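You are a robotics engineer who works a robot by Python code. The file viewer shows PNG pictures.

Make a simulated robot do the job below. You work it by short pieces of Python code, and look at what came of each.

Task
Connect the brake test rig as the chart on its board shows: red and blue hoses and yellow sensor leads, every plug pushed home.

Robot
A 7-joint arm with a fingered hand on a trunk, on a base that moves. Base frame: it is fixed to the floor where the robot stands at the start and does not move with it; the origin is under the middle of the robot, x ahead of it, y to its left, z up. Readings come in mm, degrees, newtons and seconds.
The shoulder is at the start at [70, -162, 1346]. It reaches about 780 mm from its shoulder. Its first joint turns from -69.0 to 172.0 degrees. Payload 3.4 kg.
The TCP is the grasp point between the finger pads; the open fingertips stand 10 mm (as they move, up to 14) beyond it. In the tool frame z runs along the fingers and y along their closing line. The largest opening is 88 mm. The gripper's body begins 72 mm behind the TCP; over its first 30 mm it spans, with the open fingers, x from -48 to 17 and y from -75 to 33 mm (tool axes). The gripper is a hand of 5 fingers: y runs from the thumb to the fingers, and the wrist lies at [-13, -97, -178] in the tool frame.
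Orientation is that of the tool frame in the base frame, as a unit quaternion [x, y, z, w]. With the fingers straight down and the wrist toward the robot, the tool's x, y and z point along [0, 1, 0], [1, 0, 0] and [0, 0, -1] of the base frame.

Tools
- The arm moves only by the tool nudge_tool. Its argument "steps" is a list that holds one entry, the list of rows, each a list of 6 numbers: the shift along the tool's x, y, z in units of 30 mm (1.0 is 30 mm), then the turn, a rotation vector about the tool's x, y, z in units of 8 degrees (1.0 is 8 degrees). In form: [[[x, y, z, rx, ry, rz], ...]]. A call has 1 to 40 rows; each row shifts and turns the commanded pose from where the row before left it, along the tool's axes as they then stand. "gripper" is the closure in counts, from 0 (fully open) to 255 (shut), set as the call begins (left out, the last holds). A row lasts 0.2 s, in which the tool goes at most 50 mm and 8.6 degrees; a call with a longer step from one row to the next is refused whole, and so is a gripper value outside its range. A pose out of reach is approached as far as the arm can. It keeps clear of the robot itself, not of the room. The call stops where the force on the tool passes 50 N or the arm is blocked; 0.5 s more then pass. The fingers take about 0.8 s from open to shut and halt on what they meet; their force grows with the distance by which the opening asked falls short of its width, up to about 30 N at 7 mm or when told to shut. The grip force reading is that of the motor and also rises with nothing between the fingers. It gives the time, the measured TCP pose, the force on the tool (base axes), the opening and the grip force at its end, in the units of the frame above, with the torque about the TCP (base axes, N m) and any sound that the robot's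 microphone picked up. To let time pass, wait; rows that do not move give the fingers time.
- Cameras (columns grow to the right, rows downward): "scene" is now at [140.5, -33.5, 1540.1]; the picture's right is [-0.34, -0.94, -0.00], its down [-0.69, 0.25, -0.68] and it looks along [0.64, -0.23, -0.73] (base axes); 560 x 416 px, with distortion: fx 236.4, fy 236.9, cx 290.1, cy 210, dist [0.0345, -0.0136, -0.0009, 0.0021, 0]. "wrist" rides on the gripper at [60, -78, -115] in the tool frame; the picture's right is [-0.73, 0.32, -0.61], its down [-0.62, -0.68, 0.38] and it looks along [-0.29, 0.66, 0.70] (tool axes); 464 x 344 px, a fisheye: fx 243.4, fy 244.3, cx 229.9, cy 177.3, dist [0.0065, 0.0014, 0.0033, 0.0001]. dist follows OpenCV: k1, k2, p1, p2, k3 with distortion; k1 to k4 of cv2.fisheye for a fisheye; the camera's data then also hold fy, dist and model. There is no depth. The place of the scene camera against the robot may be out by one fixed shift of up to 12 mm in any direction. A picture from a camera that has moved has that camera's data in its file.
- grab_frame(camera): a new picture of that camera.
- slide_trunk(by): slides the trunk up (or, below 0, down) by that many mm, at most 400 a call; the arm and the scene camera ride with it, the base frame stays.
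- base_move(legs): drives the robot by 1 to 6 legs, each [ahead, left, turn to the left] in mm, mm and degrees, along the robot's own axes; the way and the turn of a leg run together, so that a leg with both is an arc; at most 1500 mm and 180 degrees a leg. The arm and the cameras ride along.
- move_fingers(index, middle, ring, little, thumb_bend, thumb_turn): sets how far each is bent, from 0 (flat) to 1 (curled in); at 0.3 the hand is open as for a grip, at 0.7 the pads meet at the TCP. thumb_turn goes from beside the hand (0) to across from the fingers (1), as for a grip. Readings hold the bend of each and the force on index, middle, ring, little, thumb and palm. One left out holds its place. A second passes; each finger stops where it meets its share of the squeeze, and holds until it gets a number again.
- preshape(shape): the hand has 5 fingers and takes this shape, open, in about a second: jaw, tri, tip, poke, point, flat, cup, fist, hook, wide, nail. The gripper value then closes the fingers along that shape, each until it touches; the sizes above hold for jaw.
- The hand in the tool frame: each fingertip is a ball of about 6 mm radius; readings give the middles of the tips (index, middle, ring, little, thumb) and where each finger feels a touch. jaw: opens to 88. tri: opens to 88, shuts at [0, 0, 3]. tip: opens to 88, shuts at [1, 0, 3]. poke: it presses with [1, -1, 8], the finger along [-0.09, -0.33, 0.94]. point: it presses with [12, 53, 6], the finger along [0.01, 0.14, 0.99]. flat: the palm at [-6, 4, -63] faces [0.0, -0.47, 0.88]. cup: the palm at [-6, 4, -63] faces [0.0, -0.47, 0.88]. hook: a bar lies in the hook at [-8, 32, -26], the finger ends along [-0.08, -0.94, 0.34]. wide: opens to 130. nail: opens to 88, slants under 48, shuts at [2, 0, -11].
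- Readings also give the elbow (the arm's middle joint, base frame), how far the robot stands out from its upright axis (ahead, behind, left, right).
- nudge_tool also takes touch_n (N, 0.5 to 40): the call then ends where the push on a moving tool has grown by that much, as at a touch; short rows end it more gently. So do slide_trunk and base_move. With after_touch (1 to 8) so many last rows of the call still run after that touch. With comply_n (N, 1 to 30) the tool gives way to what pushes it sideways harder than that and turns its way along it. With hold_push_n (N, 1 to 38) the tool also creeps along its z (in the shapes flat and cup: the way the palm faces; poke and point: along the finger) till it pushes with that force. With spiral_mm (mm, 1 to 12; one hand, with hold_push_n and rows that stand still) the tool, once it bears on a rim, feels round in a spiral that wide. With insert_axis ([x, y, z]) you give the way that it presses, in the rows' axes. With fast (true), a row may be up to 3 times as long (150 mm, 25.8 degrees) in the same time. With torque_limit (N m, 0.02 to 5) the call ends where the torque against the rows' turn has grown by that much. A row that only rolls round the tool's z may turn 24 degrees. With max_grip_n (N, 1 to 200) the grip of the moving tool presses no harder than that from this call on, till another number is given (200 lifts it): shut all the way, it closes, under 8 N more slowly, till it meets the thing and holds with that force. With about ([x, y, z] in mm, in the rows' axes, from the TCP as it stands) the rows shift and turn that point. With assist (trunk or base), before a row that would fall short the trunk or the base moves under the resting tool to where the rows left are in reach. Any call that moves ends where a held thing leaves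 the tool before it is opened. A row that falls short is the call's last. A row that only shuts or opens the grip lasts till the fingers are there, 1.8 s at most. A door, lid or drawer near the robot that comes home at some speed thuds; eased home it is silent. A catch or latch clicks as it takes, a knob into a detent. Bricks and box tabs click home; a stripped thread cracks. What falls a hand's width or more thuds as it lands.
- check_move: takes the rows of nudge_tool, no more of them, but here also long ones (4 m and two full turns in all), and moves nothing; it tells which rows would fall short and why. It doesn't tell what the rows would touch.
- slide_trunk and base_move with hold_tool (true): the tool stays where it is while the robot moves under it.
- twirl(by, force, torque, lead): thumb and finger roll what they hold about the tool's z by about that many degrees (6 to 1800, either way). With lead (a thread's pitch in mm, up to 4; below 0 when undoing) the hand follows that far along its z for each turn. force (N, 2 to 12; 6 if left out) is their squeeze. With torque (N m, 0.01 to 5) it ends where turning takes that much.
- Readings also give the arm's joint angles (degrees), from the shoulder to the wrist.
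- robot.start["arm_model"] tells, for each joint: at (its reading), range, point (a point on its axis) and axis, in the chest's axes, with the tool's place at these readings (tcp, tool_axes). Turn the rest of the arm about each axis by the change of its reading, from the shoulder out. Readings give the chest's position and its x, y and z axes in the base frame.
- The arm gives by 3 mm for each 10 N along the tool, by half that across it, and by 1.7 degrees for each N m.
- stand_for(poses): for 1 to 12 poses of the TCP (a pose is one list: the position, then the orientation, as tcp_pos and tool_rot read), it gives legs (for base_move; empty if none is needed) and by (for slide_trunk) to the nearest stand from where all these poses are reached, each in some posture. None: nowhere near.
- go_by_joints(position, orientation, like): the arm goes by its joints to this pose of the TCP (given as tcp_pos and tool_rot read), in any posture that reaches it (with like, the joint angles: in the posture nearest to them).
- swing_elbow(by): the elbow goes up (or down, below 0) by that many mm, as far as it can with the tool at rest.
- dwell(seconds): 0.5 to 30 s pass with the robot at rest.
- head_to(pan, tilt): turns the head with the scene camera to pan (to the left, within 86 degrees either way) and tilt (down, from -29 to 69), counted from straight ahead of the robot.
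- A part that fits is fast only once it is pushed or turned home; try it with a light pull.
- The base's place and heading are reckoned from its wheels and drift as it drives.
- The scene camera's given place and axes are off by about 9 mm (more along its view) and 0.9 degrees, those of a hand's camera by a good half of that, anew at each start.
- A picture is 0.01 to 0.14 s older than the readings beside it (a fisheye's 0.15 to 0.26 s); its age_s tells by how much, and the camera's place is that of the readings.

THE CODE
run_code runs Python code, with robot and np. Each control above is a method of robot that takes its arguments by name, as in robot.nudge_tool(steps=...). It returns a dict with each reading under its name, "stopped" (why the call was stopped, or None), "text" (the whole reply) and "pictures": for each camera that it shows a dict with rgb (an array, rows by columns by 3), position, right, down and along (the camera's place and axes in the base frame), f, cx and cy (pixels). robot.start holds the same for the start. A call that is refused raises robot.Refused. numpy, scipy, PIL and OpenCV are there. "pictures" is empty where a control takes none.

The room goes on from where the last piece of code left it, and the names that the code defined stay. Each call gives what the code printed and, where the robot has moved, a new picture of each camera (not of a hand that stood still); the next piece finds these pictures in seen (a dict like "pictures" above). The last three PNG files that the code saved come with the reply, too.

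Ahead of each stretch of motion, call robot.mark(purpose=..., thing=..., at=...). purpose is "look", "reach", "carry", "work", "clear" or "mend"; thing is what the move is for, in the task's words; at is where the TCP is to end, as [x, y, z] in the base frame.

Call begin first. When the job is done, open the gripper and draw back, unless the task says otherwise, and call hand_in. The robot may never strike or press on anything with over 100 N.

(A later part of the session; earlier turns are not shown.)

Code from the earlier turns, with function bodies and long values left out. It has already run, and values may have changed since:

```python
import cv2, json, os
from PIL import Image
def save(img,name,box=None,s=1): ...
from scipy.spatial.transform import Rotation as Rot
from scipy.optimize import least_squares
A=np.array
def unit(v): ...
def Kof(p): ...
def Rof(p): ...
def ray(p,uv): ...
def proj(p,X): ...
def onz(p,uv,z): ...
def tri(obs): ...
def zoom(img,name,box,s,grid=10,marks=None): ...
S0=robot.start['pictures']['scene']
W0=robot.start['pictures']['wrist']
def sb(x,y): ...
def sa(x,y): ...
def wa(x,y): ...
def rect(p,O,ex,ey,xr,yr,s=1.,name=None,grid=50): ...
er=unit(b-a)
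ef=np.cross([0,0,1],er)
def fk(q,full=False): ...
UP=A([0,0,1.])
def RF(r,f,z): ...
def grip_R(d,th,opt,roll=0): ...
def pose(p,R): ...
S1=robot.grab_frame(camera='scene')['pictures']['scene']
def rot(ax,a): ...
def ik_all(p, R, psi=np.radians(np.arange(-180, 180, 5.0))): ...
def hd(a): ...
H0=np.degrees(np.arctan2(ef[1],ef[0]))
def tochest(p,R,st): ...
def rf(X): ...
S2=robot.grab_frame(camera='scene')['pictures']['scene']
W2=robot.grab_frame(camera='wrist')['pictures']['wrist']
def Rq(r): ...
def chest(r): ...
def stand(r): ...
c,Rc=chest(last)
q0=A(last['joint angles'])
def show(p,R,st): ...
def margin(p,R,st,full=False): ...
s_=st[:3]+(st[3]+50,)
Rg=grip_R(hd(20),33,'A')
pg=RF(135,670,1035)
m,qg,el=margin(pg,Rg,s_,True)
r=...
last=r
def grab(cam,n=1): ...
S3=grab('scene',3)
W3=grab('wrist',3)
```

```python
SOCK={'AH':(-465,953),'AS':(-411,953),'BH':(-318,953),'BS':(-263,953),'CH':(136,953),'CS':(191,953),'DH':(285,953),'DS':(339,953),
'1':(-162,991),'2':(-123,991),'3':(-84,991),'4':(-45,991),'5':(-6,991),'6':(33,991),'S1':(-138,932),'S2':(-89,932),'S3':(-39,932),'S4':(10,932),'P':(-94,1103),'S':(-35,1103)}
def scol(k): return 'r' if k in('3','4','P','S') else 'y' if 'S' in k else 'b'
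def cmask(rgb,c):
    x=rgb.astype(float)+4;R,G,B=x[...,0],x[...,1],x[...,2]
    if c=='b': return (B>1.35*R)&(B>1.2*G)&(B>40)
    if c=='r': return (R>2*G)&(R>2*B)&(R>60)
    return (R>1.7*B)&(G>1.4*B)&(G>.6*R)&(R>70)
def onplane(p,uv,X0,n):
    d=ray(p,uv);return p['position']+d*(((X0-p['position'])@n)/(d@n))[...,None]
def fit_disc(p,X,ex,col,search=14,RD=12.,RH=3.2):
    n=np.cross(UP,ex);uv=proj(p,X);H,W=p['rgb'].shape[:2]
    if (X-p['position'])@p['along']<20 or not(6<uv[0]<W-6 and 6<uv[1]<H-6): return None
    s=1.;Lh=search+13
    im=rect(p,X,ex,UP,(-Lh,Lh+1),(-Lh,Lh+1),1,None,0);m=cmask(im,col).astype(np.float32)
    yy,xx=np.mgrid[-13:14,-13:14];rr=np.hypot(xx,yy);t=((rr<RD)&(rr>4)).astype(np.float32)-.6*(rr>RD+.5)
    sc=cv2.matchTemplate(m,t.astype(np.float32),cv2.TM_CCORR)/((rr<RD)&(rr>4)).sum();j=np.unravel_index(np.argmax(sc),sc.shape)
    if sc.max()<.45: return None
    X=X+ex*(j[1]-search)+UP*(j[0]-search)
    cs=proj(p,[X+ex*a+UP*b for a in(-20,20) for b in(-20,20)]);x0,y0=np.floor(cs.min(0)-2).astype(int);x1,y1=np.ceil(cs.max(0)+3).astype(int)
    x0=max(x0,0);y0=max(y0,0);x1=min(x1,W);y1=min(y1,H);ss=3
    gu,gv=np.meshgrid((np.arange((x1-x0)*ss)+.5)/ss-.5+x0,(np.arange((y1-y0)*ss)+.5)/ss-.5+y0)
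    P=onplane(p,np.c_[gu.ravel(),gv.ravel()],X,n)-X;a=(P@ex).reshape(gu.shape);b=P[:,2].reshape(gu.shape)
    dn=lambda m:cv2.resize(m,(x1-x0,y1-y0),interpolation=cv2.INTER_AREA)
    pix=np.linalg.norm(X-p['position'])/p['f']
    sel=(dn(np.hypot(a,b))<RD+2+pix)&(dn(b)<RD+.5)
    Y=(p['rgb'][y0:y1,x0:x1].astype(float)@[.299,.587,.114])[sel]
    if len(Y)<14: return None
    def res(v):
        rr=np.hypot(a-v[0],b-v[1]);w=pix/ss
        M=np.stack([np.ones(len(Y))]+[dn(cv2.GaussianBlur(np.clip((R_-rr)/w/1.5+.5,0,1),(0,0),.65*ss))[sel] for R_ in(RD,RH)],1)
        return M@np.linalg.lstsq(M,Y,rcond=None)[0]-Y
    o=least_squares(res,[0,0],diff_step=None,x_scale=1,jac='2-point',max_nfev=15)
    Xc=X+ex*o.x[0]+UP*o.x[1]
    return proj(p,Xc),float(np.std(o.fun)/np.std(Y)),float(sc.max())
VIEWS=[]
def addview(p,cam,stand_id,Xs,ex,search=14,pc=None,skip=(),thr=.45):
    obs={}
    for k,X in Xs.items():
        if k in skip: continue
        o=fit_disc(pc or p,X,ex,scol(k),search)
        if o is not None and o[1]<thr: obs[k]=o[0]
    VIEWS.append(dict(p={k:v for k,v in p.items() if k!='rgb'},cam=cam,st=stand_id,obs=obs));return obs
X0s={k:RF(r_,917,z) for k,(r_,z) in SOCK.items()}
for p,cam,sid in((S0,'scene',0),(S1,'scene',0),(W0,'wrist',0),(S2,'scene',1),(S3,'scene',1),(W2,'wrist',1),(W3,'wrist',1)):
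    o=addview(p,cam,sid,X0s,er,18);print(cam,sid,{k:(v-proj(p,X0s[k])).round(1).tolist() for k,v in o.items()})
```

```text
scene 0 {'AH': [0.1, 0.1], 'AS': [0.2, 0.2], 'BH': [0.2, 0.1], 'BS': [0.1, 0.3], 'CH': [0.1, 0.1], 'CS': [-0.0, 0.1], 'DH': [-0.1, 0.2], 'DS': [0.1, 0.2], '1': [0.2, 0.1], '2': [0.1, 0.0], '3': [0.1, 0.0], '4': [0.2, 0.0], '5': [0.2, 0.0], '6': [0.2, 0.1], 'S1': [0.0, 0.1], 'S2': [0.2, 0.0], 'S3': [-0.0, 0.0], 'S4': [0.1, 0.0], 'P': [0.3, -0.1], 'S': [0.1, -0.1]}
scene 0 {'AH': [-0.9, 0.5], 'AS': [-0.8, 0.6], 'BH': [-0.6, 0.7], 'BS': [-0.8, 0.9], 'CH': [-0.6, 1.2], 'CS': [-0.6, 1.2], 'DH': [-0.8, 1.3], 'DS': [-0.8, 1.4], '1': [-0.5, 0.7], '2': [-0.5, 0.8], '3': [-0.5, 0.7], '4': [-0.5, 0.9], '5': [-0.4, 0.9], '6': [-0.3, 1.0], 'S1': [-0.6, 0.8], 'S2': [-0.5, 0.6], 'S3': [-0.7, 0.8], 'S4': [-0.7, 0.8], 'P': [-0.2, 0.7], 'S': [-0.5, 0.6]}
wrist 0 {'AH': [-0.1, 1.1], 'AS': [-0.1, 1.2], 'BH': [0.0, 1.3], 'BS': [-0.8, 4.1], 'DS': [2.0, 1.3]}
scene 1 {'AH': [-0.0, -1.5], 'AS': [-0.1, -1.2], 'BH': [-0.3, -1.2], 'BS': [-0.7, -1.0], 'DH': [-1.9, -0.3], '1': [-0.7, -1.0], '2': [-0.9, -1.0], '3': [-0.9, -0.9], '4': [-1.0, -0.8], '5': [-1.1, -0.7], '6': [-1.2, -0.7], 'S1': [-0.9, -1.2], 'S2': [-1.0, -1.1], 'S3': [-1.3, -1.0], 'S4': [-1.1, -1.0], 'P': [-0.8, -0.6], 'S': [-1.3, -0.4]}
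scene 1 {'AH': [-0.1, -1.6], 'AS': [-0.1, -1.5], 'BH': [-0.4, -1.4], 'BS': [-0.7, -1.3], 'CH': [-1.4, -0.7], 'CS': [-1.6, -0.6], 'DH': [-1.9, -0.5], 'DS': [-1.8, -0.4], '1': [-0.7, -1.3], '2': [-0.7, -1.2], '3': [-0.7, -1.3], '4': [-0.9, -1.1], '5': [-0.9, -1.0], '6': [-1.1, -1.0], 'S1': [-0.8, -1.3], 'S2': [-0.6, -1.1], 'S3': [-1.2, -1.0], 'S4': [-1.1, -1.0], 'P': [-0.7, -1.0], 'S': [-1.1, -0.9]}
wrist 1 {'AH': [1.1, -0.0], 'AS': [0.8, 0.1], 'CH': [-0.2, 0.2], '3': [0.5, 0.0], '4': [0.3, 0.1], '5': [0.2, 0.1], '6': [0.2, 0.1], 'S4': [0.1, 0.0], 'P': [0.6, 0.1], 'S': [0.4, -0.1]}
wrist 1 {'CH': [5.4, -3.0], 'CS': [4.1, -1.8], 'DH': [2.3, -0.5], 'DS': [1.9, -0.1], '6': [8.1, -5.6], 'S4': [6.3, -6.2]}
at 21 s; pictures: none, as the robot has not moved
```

```python
for v in VIEWS:
    if v['cam']=='wrist' and v['st']==0: v['obs'].pop('BS',None);v['obs'].pop('DS',None)
KEYS=list(SOCK)
# layout: wheel centres(2), H-S half gap, wheel z, row pitch, row z, S pitch, S z, pump half gap, pump z, pump depth
LAY0=A([376,227,27,953,39,991,49.3,932,29.5,1103,0.])
def layout(L):
    o={}
    for n,c in zip('ABCD',(-L[0],-L[1],L[1],L[0])): o[n+'H']=(c-L[2],0,L[3]);o[n+'S']=(c+L[2],0,L[3])
    for i in range(6): o[str(i+1)]=((i-2.5)*L[4],0,L[5])
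    for i in range(4): o['S%d'%(i+1)]=((i-1.5)*L[6],0,L[7])
    o['P']=(-L[8],L[10],L[9]);o['S']=(L[8],L[10],L[9]);return {k:A(v) for k,v in o.items()}
def corr(p,c):
    R=Rof(p);q=dict(p);R2=R@Rot.from_rotvec(np.radians(c[3:6])).as_matrix()
    q['position']=p['position']+R@c[:3];q['right'],q['down'],q['along']=R2.T;return q
def rigT(s):
    a=np.radians(s[2]);f=A([np.cos(a),np.sin(a),0]);return A([s[0],s[1],0]),np.stack([np.cross(f,UP),f,UP],1)
g0=RF(-64,917,0);CAL=dict(L=LAY0.copy(),wrist=np.zeros(6),scene=np.zeros(6),st={0:A([g0[0],g0[1],H0]),1:A([g0[0],g0[1],H0])})
EXTRA=[]   # functions of CAL giving extra residuals
def bundle(verbose=True):
    ids=sorted(CAL['st']);x0=np.r_[CAL['L'],CAL['wrist'],CAL['scene'],np.concatenate([CAL['st'][i] for i in ids]),np.zeros(6*len(VIEWS))]
    def un(x): return dict(L=x[:11],wrist=x[11:17],scene=x[17:23],st={i:x[23+3*j:26+3*j] for j,i in enumerate(ids)}),x[23+3*len(ids):].reshape(-1,6)
    def res(x,det=False):
        C,E=un(x);lay=layout(C['L']);out=[];dd=[]
        for v,e in zip(VIEWS,E):
            if not v['obs']: dd.append(0);continue
            O,R=rigT(C['st'][v['st']]);X=A([O+R@lay[k] for k in v['obs']])
            d=(proj(corr(v['p'],C[v['cam']]+e),X)-A(list(v['obs'].values()))).ravel();out.append(d/.2);dd.append(round(float(np.sqrt(np.mean(d**2))),2))
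        if det: return dd
        out+=[C['wrist']/[3,3,4,.4,.4,.4],C['scene']/[7,7,10,.6,.6,.6],(E/[.35,.35,.35,.08,.08,.08]).ravel(),(C['L']-LAY0)/30]
        out+=[np.ravel(f(C)) for f in EXTRA]
        return np.concatenate(out)
    o=least_squares(res,x0,loss='soft_l1',f_scale=2.5,x_scale='jac',max_nfev=25);C,E=un(o.x);CAL.update(C)
    sd=np.sqrt(np.diag(np.linalg.pinv(o.jac.T@o.jac)));Sd,_=un(sd)
    if verbose:
        print('rms',res(o.x,True));print('L',C['L'],Sd['L'])
        for k in('wrist','scene'): print(k,C[k].round(2).tolist(),Sd[k].round(2).tolist())
        for i in ids[-2:]: print('st',i,C['st'][i].round(2).tolist(),Sd['st'][i].round(2).tolist())
bundle()
```

```text
rms [0.05, 0.06, 0.05, 0.07, 0.06, 0.06, 0.07]
L [ 379.6  229.8   27.6  944.3   39.5  983.8   50.   923.8   29.3 1098.5   -0.4] [1.4 0.9 0.1 3.2 0.2 3.1 0.2 3.2 0.2 3.1 0.7]
wrist [1.34, 0.95, -0.78, 0.03, -0.04, -0.03] [1.96, 2.14, 3.19, 0.12, 0.18, 0.17]
scene [9.85, -8.41, -3.74, -0.59, -0.11, 0.09] [1.55, 2.66, 3.24, 0.14, 0.15, 0.2]
st 0 [882.31, -279.05, -21.24] [3.81, 3.74, 0.26]
st 1 [885.88, -282.6, -21.51] [2.37, 2.96, 0.24]
at 21 s; pictures: none, as the robot has not moved
```

```python
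SID=1
def setrig():
    global O_,er,ef,H0,LAY,RR
    O_,RR=rigT(CAL['st'][SID]);er,ef=RR[:,0],RR[:,1];H0=CAL['st'][SID][2];LAY=layout(CAL['L'])
setrig()
def RF(r,f,z): return O_+er*r+ef*f+UP*z
def rf(X): return (A(X,float)-O_)@RR
def cw(p): return corr(p,CAL['wrist'])
def cs(p): return corr(p,CAL['scene'])
def z6(x,y,x0=0,y0=40,s=6): return (x0+(x+.5)/s-.5,y0+(y+.5)/s-.5)
for q in [(383,916),(510,829),(851,615),(934,565),(1207,419),(333,388),(792,183),(112,358)]: print(rf(onplane(cw(W3),z6(*q),O_,ef)))
ZT=885.
def top(p,rr,fr,z,s,name,grid=20): return rect(p,RF(0,0,z),er,-ef,rr,(-fr[1],-fr[0]),s,name,grid)
top(cw(W3),(110,360),(-140,10),ZT+7,5,'a.png');top(cs(S3),(110,360),(-140,10),ZT+7,5,'b.png');
```

```text
[128.6   0.  886.3]
[170.6   0.  886.3]
[288.6   0.  886.1]
[320.2   0.  886.7]
[439.3  -0.  885.4]
[ 170.3    0.  1022.9]
[ 288.9   -0.  1022.7]
[ 129.4    0.  1052.3]
at 21 s; pictures: a.png, b.png
```

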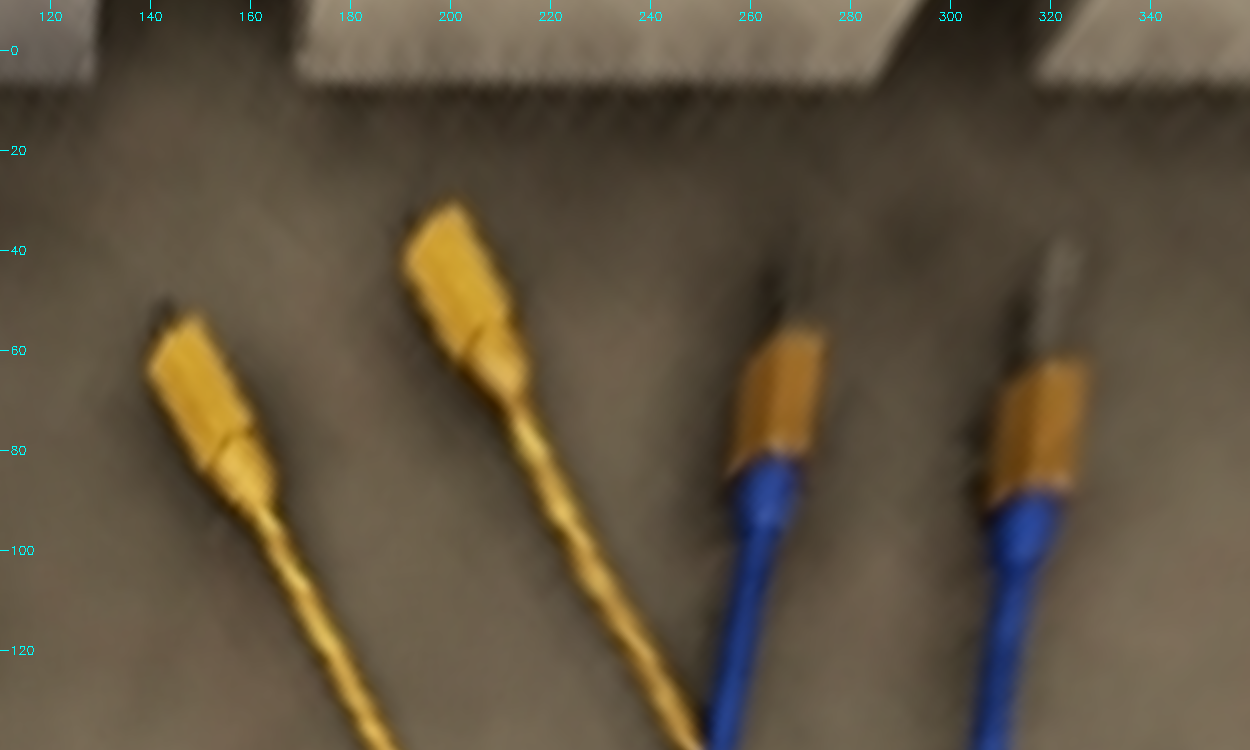

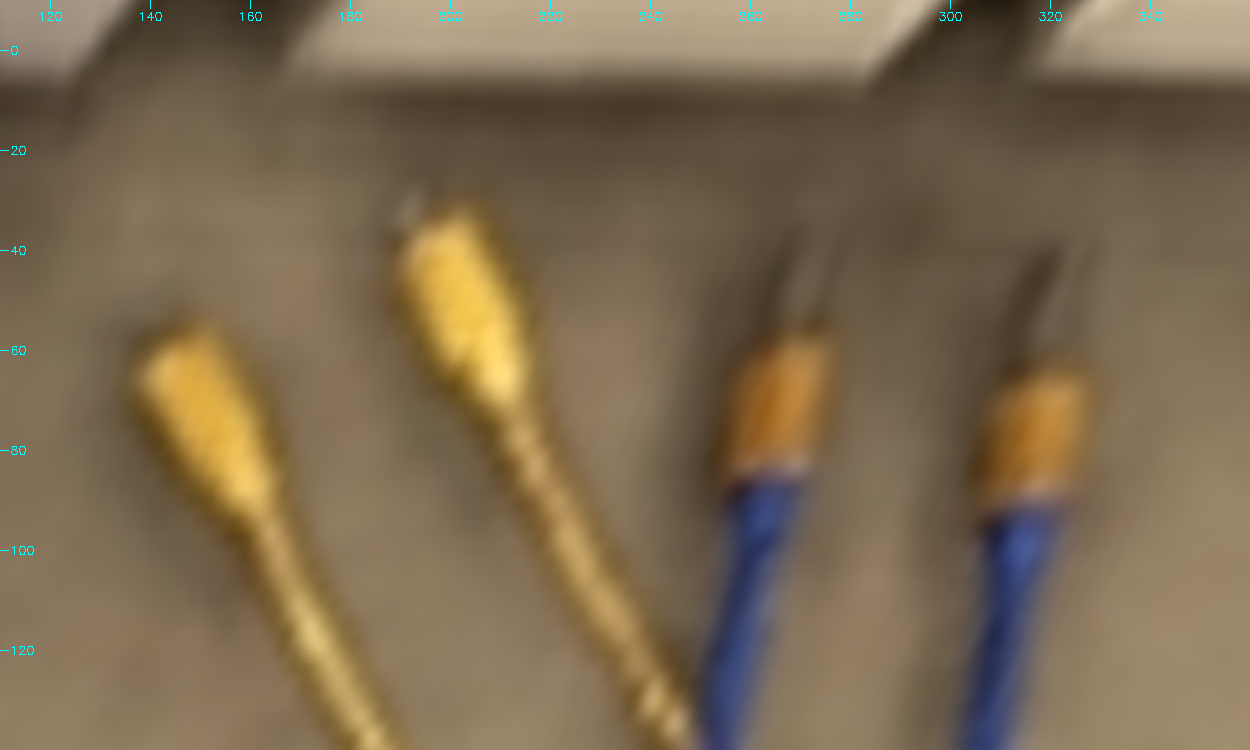

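```python
from scipy.spatial.transform import Slerp
from scipy.interpolate import PchipInterpolator
ZT=886.3
def cur(): return A(last['tcp_pos']),Rq(last)
def rows_of(poses,start=None):
    p,R=start or cur();out=[]
    for p2,R2 in poses:
        out.append(np.r_[R.T@(p2-p)/30,np.degrees(Rot.from_matrix(R.T@R2).as_rotvec())/8].tolist());p,R=p2,R2
    return out
def path(wps,v=36,w=7.5,start=None,ease=True):
    P=[start or cur()]+list(wps)
    L=[max(np.linalg.norm(b[0]-a[0])/v,np.degrees(Rot.from_matrix(a[1].T@b[1]).magnitude())/w,1e-3) for a,b in zip(P,P[1:])]
    T=np.r_[0,np.cumsum(L)];f=PchipInterpolator(T,rf(A([x[0] for x in P])));sl=Slerp(T,Rot.from_matrix([x[1] for x in P]))
    n=max(1,int(np.ceil(T[-1]+(1 if ease and T[-1]>1 else 0))))
    while True:
        wt=np.ones(n)
        if ease and n>2: wt[0]=wt[-1]=.5
        t=np.minimum(np.cumsum(wt)/wt.sum()*T[-1],T[-1]);ps=[(RF(*f(x)),sl(x).as_matrix()) for x in t]
        rw=A(rows_of(ps,start))
        if np.linalg.norm(rw[:,:3],axis=1).max()*30<49.5 and np.linalg.norm(rw[:,3:],axis=1).max()*8<8.55: return ps
        n+=1
def brief(r):
    t=r['text'];ex=[l for l in t.split('\n') if l.split(':')[0] not in ('time_s','tcp_pos','tool_rot','ft_force','wrist_torque','width','grasp_force','shape','bend','finger forces','fingertips','joint angles','elbow','trunk travel left (down, up)','robot x, y, heading','stands out','chest position','chest axes','head pan, tilt')]
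    print('t',r['time_s'],'tcp',rf(r['tcp_pos']),'F',A(r['ft_force'])@RR,'w',r['width'],'ff',r['finger forces'],'tips',r['fingertips'][0],r['fingertips'][4],'q',A(r['joint angles']).round().astype(int).tolist(),'el',rf(r['elbow']).round(),'zc',r['chest position'][2],'|',r['stopped'],ex)
def nudge(rows,**kw):
    global last
    last=robot.nudge_tool(steps=[rows],**kw);brief(last);return last
def check(rows): 
    t=robot.check_move(steps=[rows])['text'];return t
def go(wps,v=36,w=7.5,dry=False,**kw):
    rows=rows_of(path(wps,v,w));t=check(rows)
    if dry or 'short' in t.lower() and 'no row' not in t.lower() and 'none' not in t.lower(): print('CHECK',len(rows),t);return None
    return nudge(rows,**kw)
TH=33
c1=RF(150,-69.5,ZT+6.5);Rg=grip_R(hd(22),TH,'A')
go([(c1-Rg[:,2]*60,Rg)],dry=True)
```

```text
CHECK 7 every row is in reach
fingertips at the last pose, as now bent (base frame): [[737.0, -446.0, 942.0], [708.0, -396.0, 973.0], [693.0, -393.0, 971.0], [681.0, -392.0, 970.0], [735.0, -348.0, 943.0]]
at 21 s; pictures: scene, wrist
```

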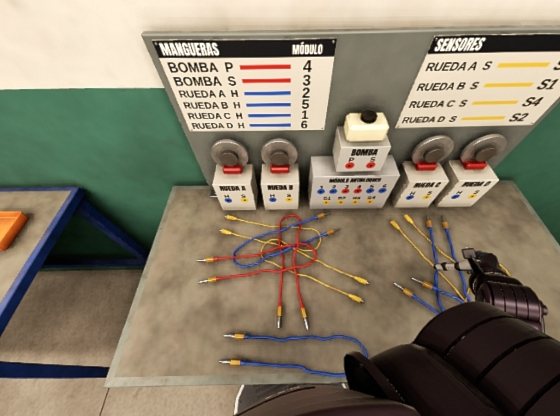

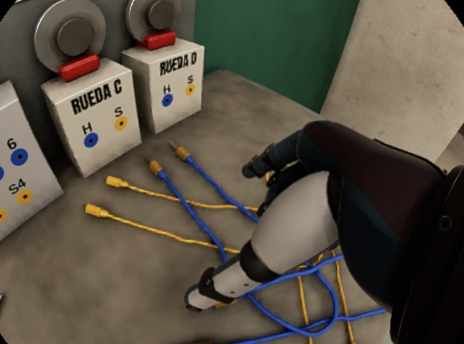

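```python
def go(wps,v=36,w=7.5,dry=False,**kw):
    rows=rows_of(path(wps,v,w));t=check(rows)
    if dry or not t.startswith('every row is in reach'):
        print('CHECK',len(rows),t.split('fingertips')[0])
        if dry: return t
        raise RuntimeError('not in reach')
    return nudge(rows,**kw)
def look(add=True,skip=(),n=2):
    global W,Wc
    W=grab('wrist',n);Wc=cw(W)
    if add:
        o=addview(W,'wrist',SID,{k:RF(*v) for k,v in LAY.items()},er,6,pc=Wc,skip=set(skip)|USED,thr=.3)
        print({k:(v-proj(Wc,RF(*LAY[k]))).round(1).tolist() for k,v in o.items()})
USED=set()
robot.mark(purpose='reach',thing='yellow sensor lead (C S - S4)',at=c1.tolist())
go([(c1-Rg[:,2]*55,Rg)],gripper=165)
look();bundle();setrig();Wc=cw(W);W4=W;R4_=last
zoom(W['rgb'],'a.png',(130,150,290,290),8,10,marks=[proj(Wc,A(last['tcp_pos'])+Rq(last)@A(last['fingertips'][i])) for i in(0,4)]+[proj(Wc,c1)]);
```

```text
t 23.3 tcp [160.5 -94.7 939.1] F [-0.7  0.4 -0.2] w 30.6 ff [0.0, 0.0, 0.0, 0.0, 0.0, 0.0] tips [0.5, 22.2, 3.6] [-0.6, -22.7, 2.2] q [-10, 18, 36, 90, 1, -47, 73] el [  40. -482. 1102.] zc 1391.0 | None ["joints allow a turn about the tool's z of: [140.0, -130.0]"]
{'CH': [1.3, 0.8], 'CS': [1.0, 0.9], 'DH': [0.6, 0.6], 'DS': [0.5, 0.6]}
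rms [0.05, 0.06, 0.05, 0.07, 0.06, 0.06, 0.07, 0.07]
L [ 380.1  230.1   27.6  943.8   39.6  983.3   50.   923.2   29.4 1098.1   -0.4] [1.  0.6 0.1 3.1 0.1 3.1 0.2 3.1 0.2 3.1 0.7]
wrist [0.1, 0.23, -0.66, -0.0, 0.06, -0.04] [1.61, 1.86, 3.16, 0.11, 0.13, 0.16]
scene [9.84, -8.58, -3.97, -0.59, -0.1, 0.09] [1.49, 2.51, 3.21, 0.14, 0.14, 0.19]
st 0 [883.33, -279.5, -21.24] [2.87, 3.47, 0.25]
st 1 [886.39, -283.08, -21.51] [1.73, 2.65, 0.23]
at 23 s; pictures: scene, wrist, a.png
```

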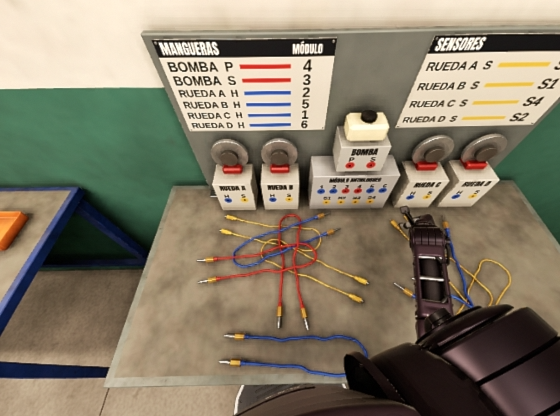

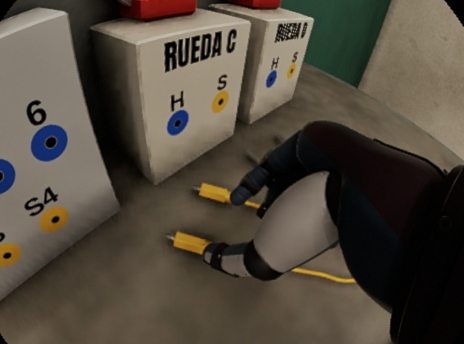

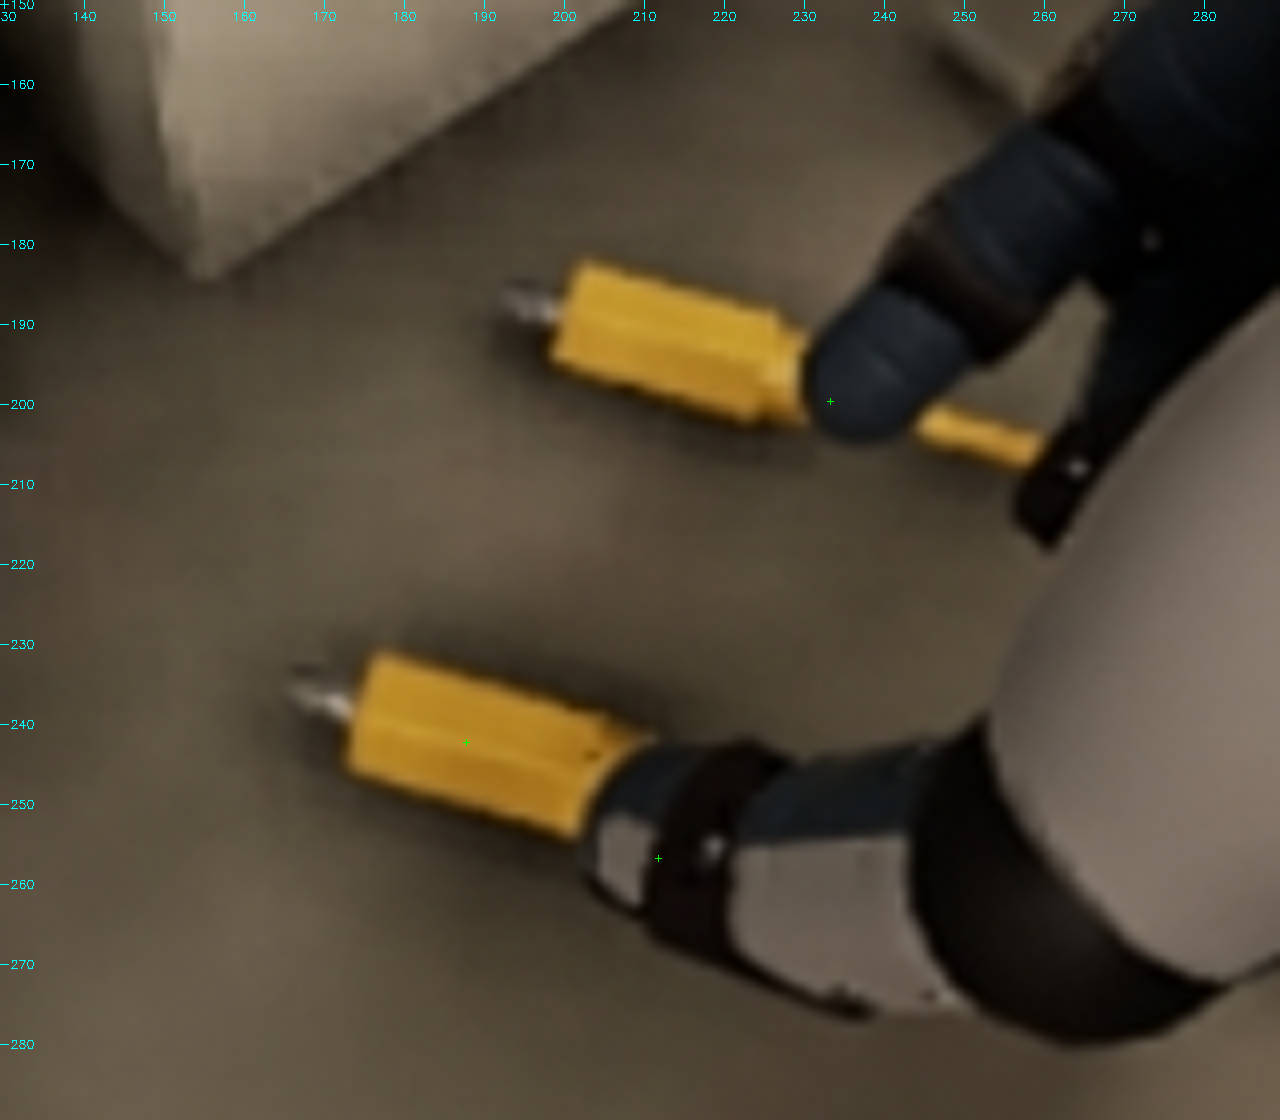

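```python
DIM={'y':dict(rb=6.6,Lb=23.,r2=5.2,L2=5.,L3=13.,rc=2.2,Lp=8.,rp=2.3),'h':dict(rb=7.5,Lb=23.,r2=6.,L2=5.,L3=14.,rc=3.5,Lp=24.,rp=3.)}
_a=np.linspace(0,2*np.pi,20,endpoint=False)
def ring(c,d,r):
    u=unit(np.cross(d,[.01,.02,1]));v=np.cross(d,u);return c+r*(np.outer(np.cos(_a),u)+np.outer(np.sin(_a),v))
def parts(F,d,D,kind):
    fr=lambda s0,r0,s1,r1:np.vstack([ring(F-d*s0,d,r0),ring(F-d*s1,d,r1)])
    Lb=D['Lb']
    return dict(body=fr(0,D['rb'],Lb,D['rb']),boot=fr(Lb,D['r2'],Lb+D['L2'],D['r2']),cone=fr(Lb+D['L2'],D['r2'],Lb+D['L3'],D['rc']+.6),cable=fr(Lb+D['L3'],D['rc'],Lb+D['L3']+12,D['rc']),pin=fr(-D['Lp'],D['rp'],0,D['rp']))
def sdf_hull(uv,G):
    h=cv2.convexHull(uv.astype(np.float32),returnPoints=False)[:,0];h=uv[h];e=np.roll(h,-1,0)-h;l=np.linalg.norm(e,axis=1);ok=l>1e-6
    n=np.c_[e[:,1],-e[:,0]][ok]/l[ok,None];h=h[ok]
    if ((h.mean(0)-h)*n).sum(1).max()>0: n=-n
    return (G@n.T-(h*n).sum(1)).max(1)
def cover(p,pts,G,w=.55): return 1/(1+np.exp(np.clip(sdf_hull(proj(p,pts),G)/w,-30,30)))
def signal(rgb,kind):
    x=rgb.astype(float);R,G,B=x[...,0],x[...,1],x[...,2]
    return (R+G)/2-1.25*B if kind=='y' else np.minimum(R-1.3*B,2.2*(G-1.1*B))
def fingermask(p,r,G,pad=2.):
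    P,R=A(r['tcp_pos']),Rq(r);m=np.zeros(len(G),bool)
    for i,back in((0,A([2,9,-28.])),(4,A([2,-13,-28.]))):
        t=A(r['fingertips'][i])+FOFF
        for s in np.linspace(0,1.6,12):
            X=P+R@(t+back*s);uv=proj(p,X);m|=np.linalg.norm(G-uv,axis=1)<(6.5+pad+2*min(s,1))*p['f']/np.linalg.norm(X-p['position'])
    return m
FOFF=np.zeros(3)
def prep(p,F,d,kind,r=None,pad=5):
    pt=parts(F,d,DIM[kind],kind);uv=proj(p,np.vstack([pt['body'],pt['cone']]));H,W_=p['rgb'].shape[:2]
    x0,y0=np.maximum(np.floor(uv.min(0)-pad-2).astype(int),0);x1,y1=np.minimum(np.ceil(uv.max(0)+pad+3).astype(int),[W_,H])
    gu,gv=np.meshgrid(np.arange(x0,x1),np.arange(y0,y1));G=np.c_[gu.ravel(),gv.ravel()].astype(float)
    sel=sdf_hull(uv,G)<pad
    if r is not None: sel&=~fingermask(p,r,G)
    G=G[sel];s=signal(p['rgb'],kind)[G[:,1].astype(int),G[:,0].astype(int)]
    lo,hi=np.percentile(s,20),np.percentile(s,88);return G,np.clip((s-lo)/(hi-lo)*1.15-.05,0,1)
def model(p,G,F,d,D,kind):
    pt=parts(F,d,D,kind)
    if kind=='y': return np.max([cover(p,pt[k],G) for k in('body','boot','cone','cable')],0)
    return cover(p,pt['body'],G)*(1-(np.maximum(cover(p,pt['boot'],G),cover(p,pt['cone'],G)) if (p['position']-F+d*D['Lb'])@d<0 else 0))
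def dirn(a,e=0): return hd(a)*np.cos(np.radians(e))+UP*np.sin(np.radians(e))
def fit_table(views,r_,f_,a,kind,z=None,free=(),pitch=0):
    D=dict(DIM[kind]);z=z or ZT+D['rb']-.2;x=A([r_,f_,a,z,pitch]+[D[k] for k in free if k in D],float);fk_=[k for k in free if k in D]
    for pad in(8,4):
        data=[(p,)+prep(p,RF(x[0],x[1],x[3]),dirn(x[2],x[4]),kind,r,pad) for p,r in views]
        def res(x):
            D.update(zip(fk_,x[5:]));return np.concatenate([model(p,G,RF(x[0],x[1],x[3]),dirn(x[2],x[4]),D,kind)-s for p,G,s in data]+[[(x[3]-z)*(.01 if 'z' in free else 30),(x[4]-pitch)*(.03 if 'pitch' in free else 30)]])
        o=least_squares(res,x,loss='soft_l1',f_scale=.3,max_nfev=40,diff_step=1e-6);x=o.x
    print('plug',x.round(2).tolist(),'rms %.3f'%np.std(o.fun));return RF(x[0],x[1],x[3]),dirn(x[2],x[4]),x
def overlay(p,F,d,kind,name=None,s=8,half=55,extra=None,D=None):
    c=proj(p,F-d*6);box=[max(int(c[0]-half),0),max(int(c[1]-half*.8),0),int(c[0]+half),int(c[1]+half*.8)];im=zoom(p['rgb'],None,box,s,10,extra)
    for k,pt in parts(F,d,D or DIM[kind],kind).items():
        if k=='cable': continue
        h=cv2.convexHull(proj(p,pt).astype(np.float32))[:,0];h=((h-box[:2]+.5)*s-.5).round().astype(np.int32);cv2.polylines(im,[h],True,(0,255,0),1)
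    if name: Image.fromarray(im).save(name)
    return im
F,d,x=fit_table([(cw(W3),None),(cw(W4),R4_)],145,-58,22,'y',free=('z','pitch','rb','Lb'))
F2,d2,x2=fit_table([(cw(W3),None),(cw(W4),R4_)],196,-38,22,'y',free=('z','pitch','rb','Lb'))
overlay(cw(W4),F,d,'y','a.png');overlay(cw(W3),F,d,'y','b.png',half=40,s=10);
```

```text
plug [144.91, -61.18, 27.71, 893.36, -0.5, 6.19, 23.17] rms 0.056
plug [196.1, -38.97, 26.97, 892.84, -0.55, 6.25, 22.22] rms 0.061
at 23 s; pictures: a.png, b.png
```

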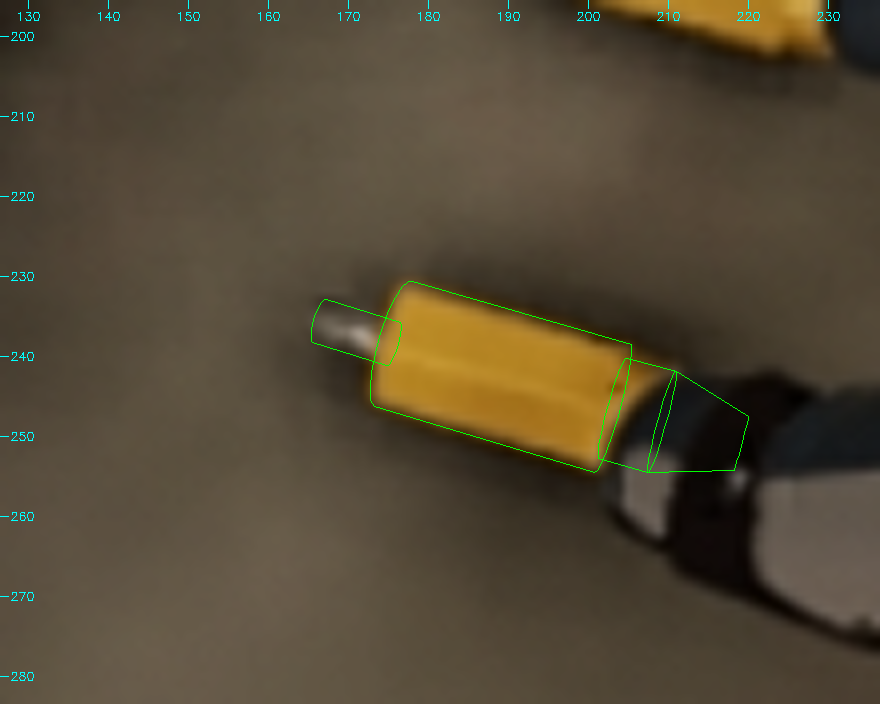

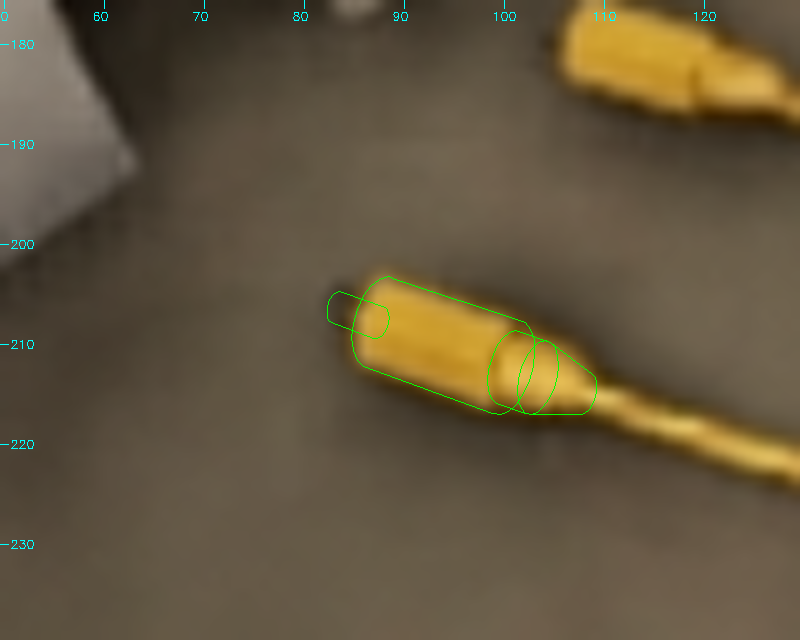

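```python
DIM['y'].update(rb=6.2,Lb=23.)
GB=15.
Rg=grip_R(hd(27.5),TH,'A');gp=F-d*GB-Rg[:,2]*3
robot.mark(purpose='reach',thing='yellow sensor lead (C S - S4)',at=gp.tolist())
print(rf(gp))
go([(gp-Rg[:,2]*18+UP*3,Rg),(gp-UP*1.5,Rg)],v=5,touch_n=2.5)
look(False)
overlay(Wc,F,d,'y','a.png',extra=[proj(Wc,A(last['tcp_pos'])+Rq(last)@A(last['fingertips'][i])) for i in(0,4)]);
```

```text
[152.6 -75.9 896. ]
t 26.5 tcp [154.7 -75.4 895.3] F [-0.3 -0.6  0.9] w 30.6 ff [0.0, 0.0, 0.1, 0.0, 0.1, 0.0] tips [0.5, 22.2, 3.6] [0.1, -23.8, 2.4] q [-6, 21, 32, 74, 5, -34, 69] el [  45. -463. 1107.] zc 1391.0 | None ["joints allow a turn about the tool's z of: [110.0, -80.0]"]
at 27 s; pictures: scene, wrist, a.png
```

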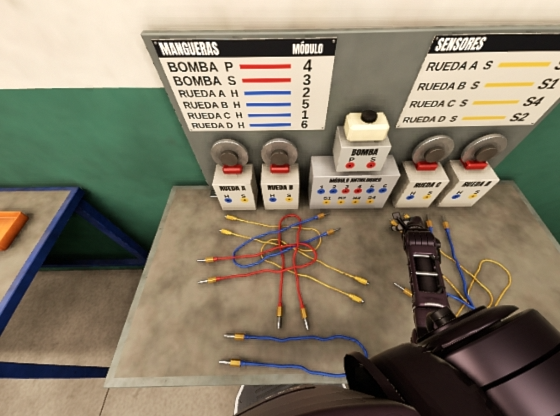

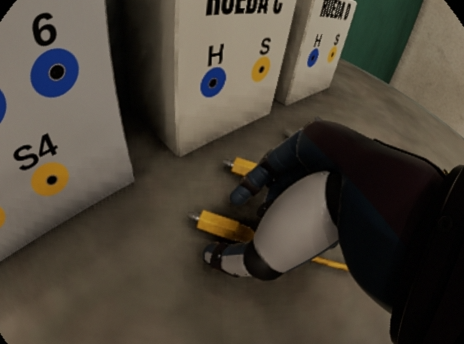

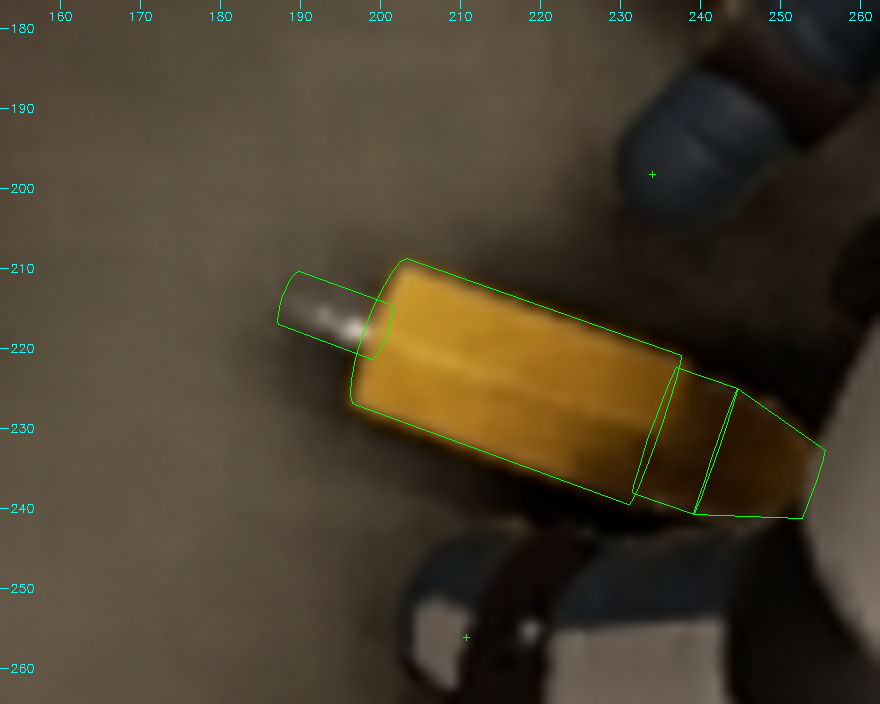

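```python
look();W5=W;R5_=last
F,d,x=fit_table([(cw(W3),None),(cw(W4),R4_),(cw(W5),R5_)],144.9,-61.2,27.5,'y',free=('z',))
P,R=cur();print(R.T@(F-d*GB-P),R.T@d*100)
Z6=[0.]*6
robot.mark(purpose='reach',thing='yellow sensor lead (C S - S4)',at=gp.tolist())
nudge([[0,-1.8/30,0,0,0,0]]+[Z6]*4,gripper=255)
look(False)
overlay(Wc,F,d,'y','a.png',extra=[proj(Wc,A(last['tcp_pos'])+Rq(last)@A(last['fingertips'][i])) for i in(0,4)]);print(last['grasp_force'])
```

```text
{'CH': [0.8, -0.1], 'CS': [0.8, 0.2], 'DH': [0.5, -0.1], 'DS': [0.5, 0.1], 'S4': [0.3, 0.1]}
plug [146.05, -59.34, 29.13, 889.28, 0.0] rms 0.231
[-0.6  0.1  6.8] [83.7 -2.5 54.7]
t 28.0 tcp [154.2 -77.1 896.2] F [ 0.2 -0.1  2.1] w 2.7 ff [9.9, 0.1, 0.0, 0.0, 10.7, 0.1] tips [3.0, 3.4, 3.3] [0.1, -9.9, 1.9] q [-6, 20, 32, 75, 5, -34, 69] el [  42. -461. 1106.] zc 1391.0 | None ['mean force: [0.03, -0.25, 0.58]', 'touch: [[1.8, 1.2, 3.8], -, -, -, [-0.3, -7.3, 3.8]]', "joints allow a turn about the tool's z of: [110.0, -80.0]"]
18.7
at 28 s; pictures: scene, wrist, a.png
```

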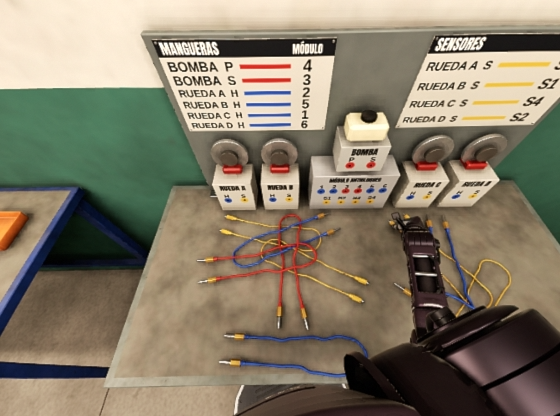

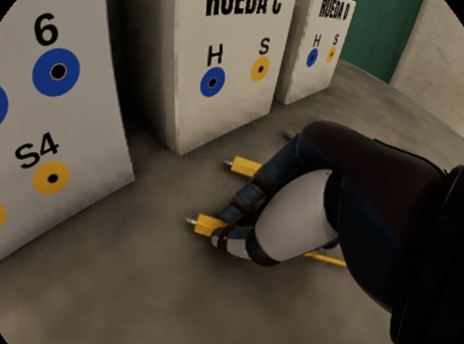

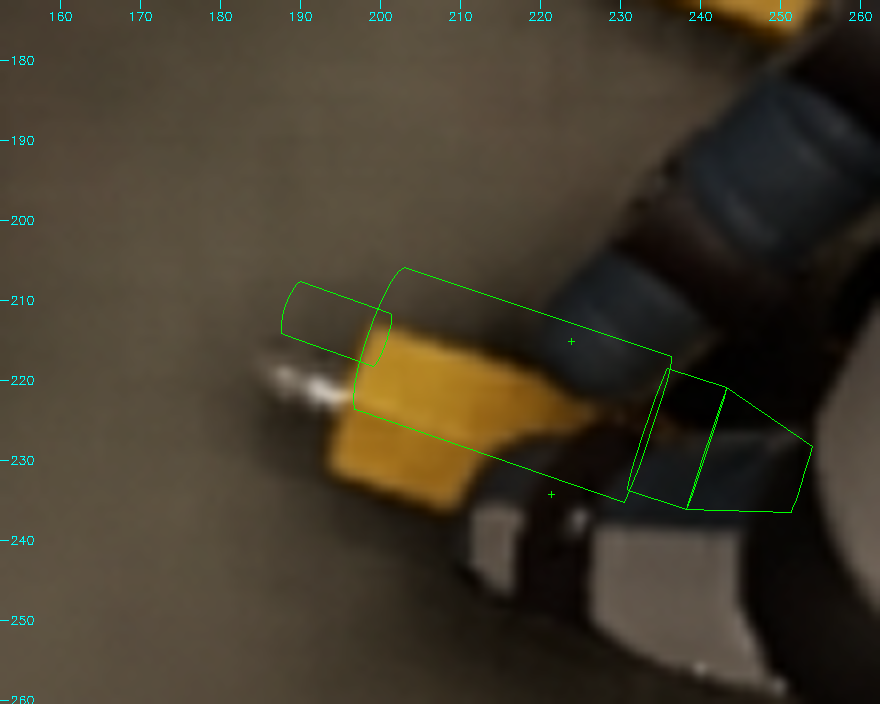

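```python
robot.mark(purpose='mend',thing='yellow sensor lead (C S - S4)',at=(gp-UP*4).tolist())
nudge([Z6]*2,gripper=170)
P,R=cur()
go([(P-UP*10+R[:,1]*(-1.5),R)],v=1.5,touch_n=2.5)
look(False)
zoom(W['rgb'],'a.png',(160,175,290,275),8,10,marks=[proj(Wc,A(last['tcp_pos'])+Rq(last)@A(last['fingertips'][i])) for i in(0,4)]);
```

```text
t 29.2 tcp [154.  -77.2 895.8] F [-0.5  0.1  0.2] w 30.5 ff [0.0, 0.1, 0.0, 0.0, 0.0, 0.0] tips [0.1, 19.9, 2.6] [0.2, -21.8, 2.8] q [-6, 20, 32, 75, 5, -34, 69] el [  42. -461. 1106.] zc 1391.0 | None ['mean force: [0.19, -0.17, 2.47]', "joints allow a turn about the tool's z of: [110.0, -80.0]"]
t 31.0 tcp [152.5 -77.5 889. ] F [-0.3 -0.   1.5] w 30.1 ff [0.3, 0.0, 0.0, 0.0, 1.3, 0.0] tips [-0.1, 20.8, 3.8] [1.2, -20.7, 2.1] q [-6, 21, 31, 73, 4, -33, 71] el [  43. -459. 1109.] zc 1391.3 | stopped in row 7: the force on the tool changed by as much as was asked; the commanded pose now lies on the row's line, as far along as the tool got ['touch: [-, -, -, -, [-4.8, -22.7, 9.7]]', "joints allow a turn about the tool's z of: [110.0, -80.0]", "stopped in row 7: the force on the tool changed by as much as was asked; the commanded pose now lies on the row's line, as far along as the tool got"]
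at 31 s; pictures: scene, wrist, a.png
```

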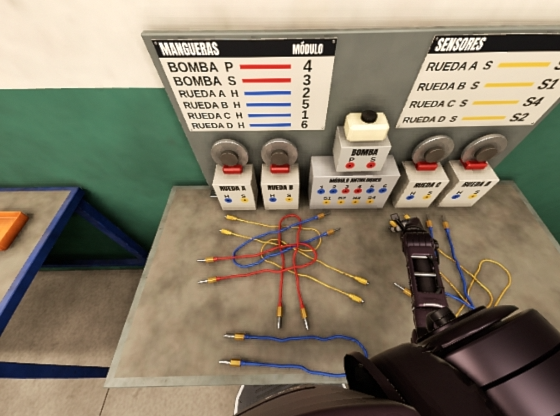

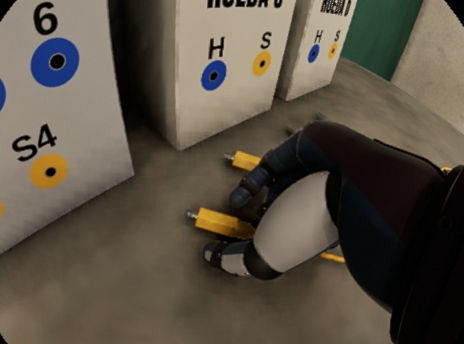

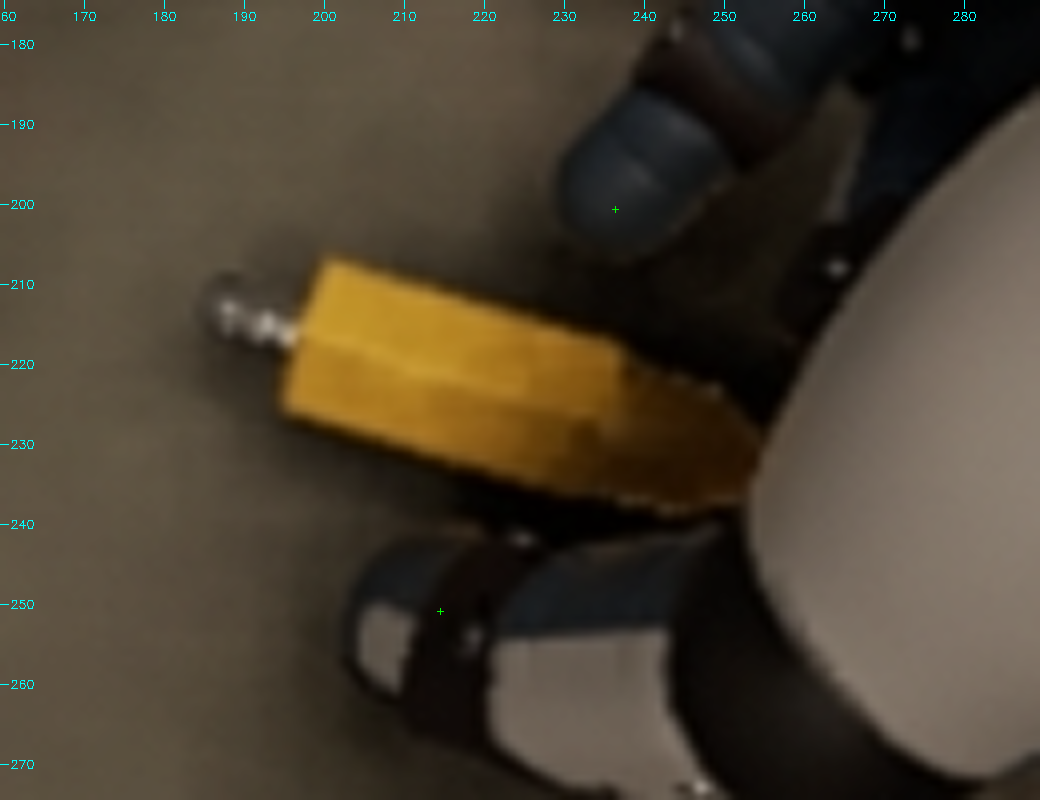

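```python
look();W6=W;R6_=last
EXTRA[:]=[lambda C:(C['L'][3]-57.8-880.0)/.8]
bundle();setrig();ZT=CAL['L'][3]-57.8
for Wk,rk in((W4,R4_),(W6,R6_)): print([proj(cw(Wk),A(rk['tcp_pos'])+Rq(rk)@A(t)) for t in([0.3,21.5,3.2],[0.3,-22,2.4])])
def prep(p,F,d,kind,r=None,pad=5):
    pt=parts(F,d,DIM[kind],kind);uv=proj(p,np.vstack([pt['body'],pt['cone']]));H,W_=p['rgb'].shape[:2]
    x0,y0=np.maximum(np.floor(uv.min(0)-pad-2).astype(int),0);x1,y1=np.minimum(np.ceil(uv.max(0)+pad+3).astype(int),[W_,H])
    gu,gv=np.meshgrid(np.arange(x0,x1),np.arange(y0,y1));G=np.c_[gu.ravel(),gv.ravel()].astype(float)
    sel=sdf_hull(uv,G)<pad
    if r is not None: sel&=~fingermask(p,r,G)
    G=G[sel];S=signal(p['rgb'],kind).astype(np.float32);ix=(G[:,1].astype(int),G[:,0].astype(int));s=S[ix]
    lo,hi=np.percentile(s,20),np.percentile(s,90)
    loc=np.maximum(cv2.dilate(cv2.blur(S,(2,2)),np.ones((5,5),np.uint8))[ix],lo+.4*(hi-lo))
    return G,np.clip((s-lo)/(loc-lo)*1.15-.07,0,1)
Wc=cw(W6)
x0=rf(onz(Wc,(198,216.5),ZT+6));print(x0)
F,d,x=fit_table([(Wc,R6_)],x0[0],x0[1],29,'y')
P,R=cur();print(R.T@(F-d*GB-P),R.T@d*100)
overlay(Wc,F,d,'y','a.png');
```

```text
{'CH': [-1.8, 2.1], 'CS': [-1.4, 1.9], 'DH': [-1.0, 1.1], 'DS': [-0.8, 1.1], 'S4': [-1.5, 2.6]}
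rms [0.06, 0.06, 0.05, 0.07, 0.06, 0.06, 0.07, 0.08, 0.11, 0.1]
L [ 380.2  230.3   27.6  938.2   39.6  977.9   50.   917.7   29.4 1092.6   -0.2] [0.7 0.4 0.1 0.8 0.1 0.8 0.2 0.8 0.2 0.9 0.6]
wrist [-0.95, 1.77, 4.52, -0.03, 0.0, -0.1] [1.18, 1.31, 1.11, 0.09, 0.1, 0.13]
scene [11.0, -7.46, 1.17, -0.64, -0.14, 0.05] [1.31, 2.29, 1.36, 0.14, 0.12, 0.15]
st 0 [885.08, -280.51, -21.2] [1.91, 2.46, 0.2]
st 1 [887.89, -284.45, -21.46] [1.13, 1.69, 0.17]
[array([235.5, 198.7]), array([212.2, 255.3])]
[array([238.9, 197.6]), array([216.1, 253.8])]
[139.7 -62.3 886.4]
plug [139.8, -62.21, 31.32, 886.42, 0.0] rms 0.196
[ 3.5 -1.6  5.4] [83.6 -6.4 54.6]
at 31 s; pictures: a.png
```

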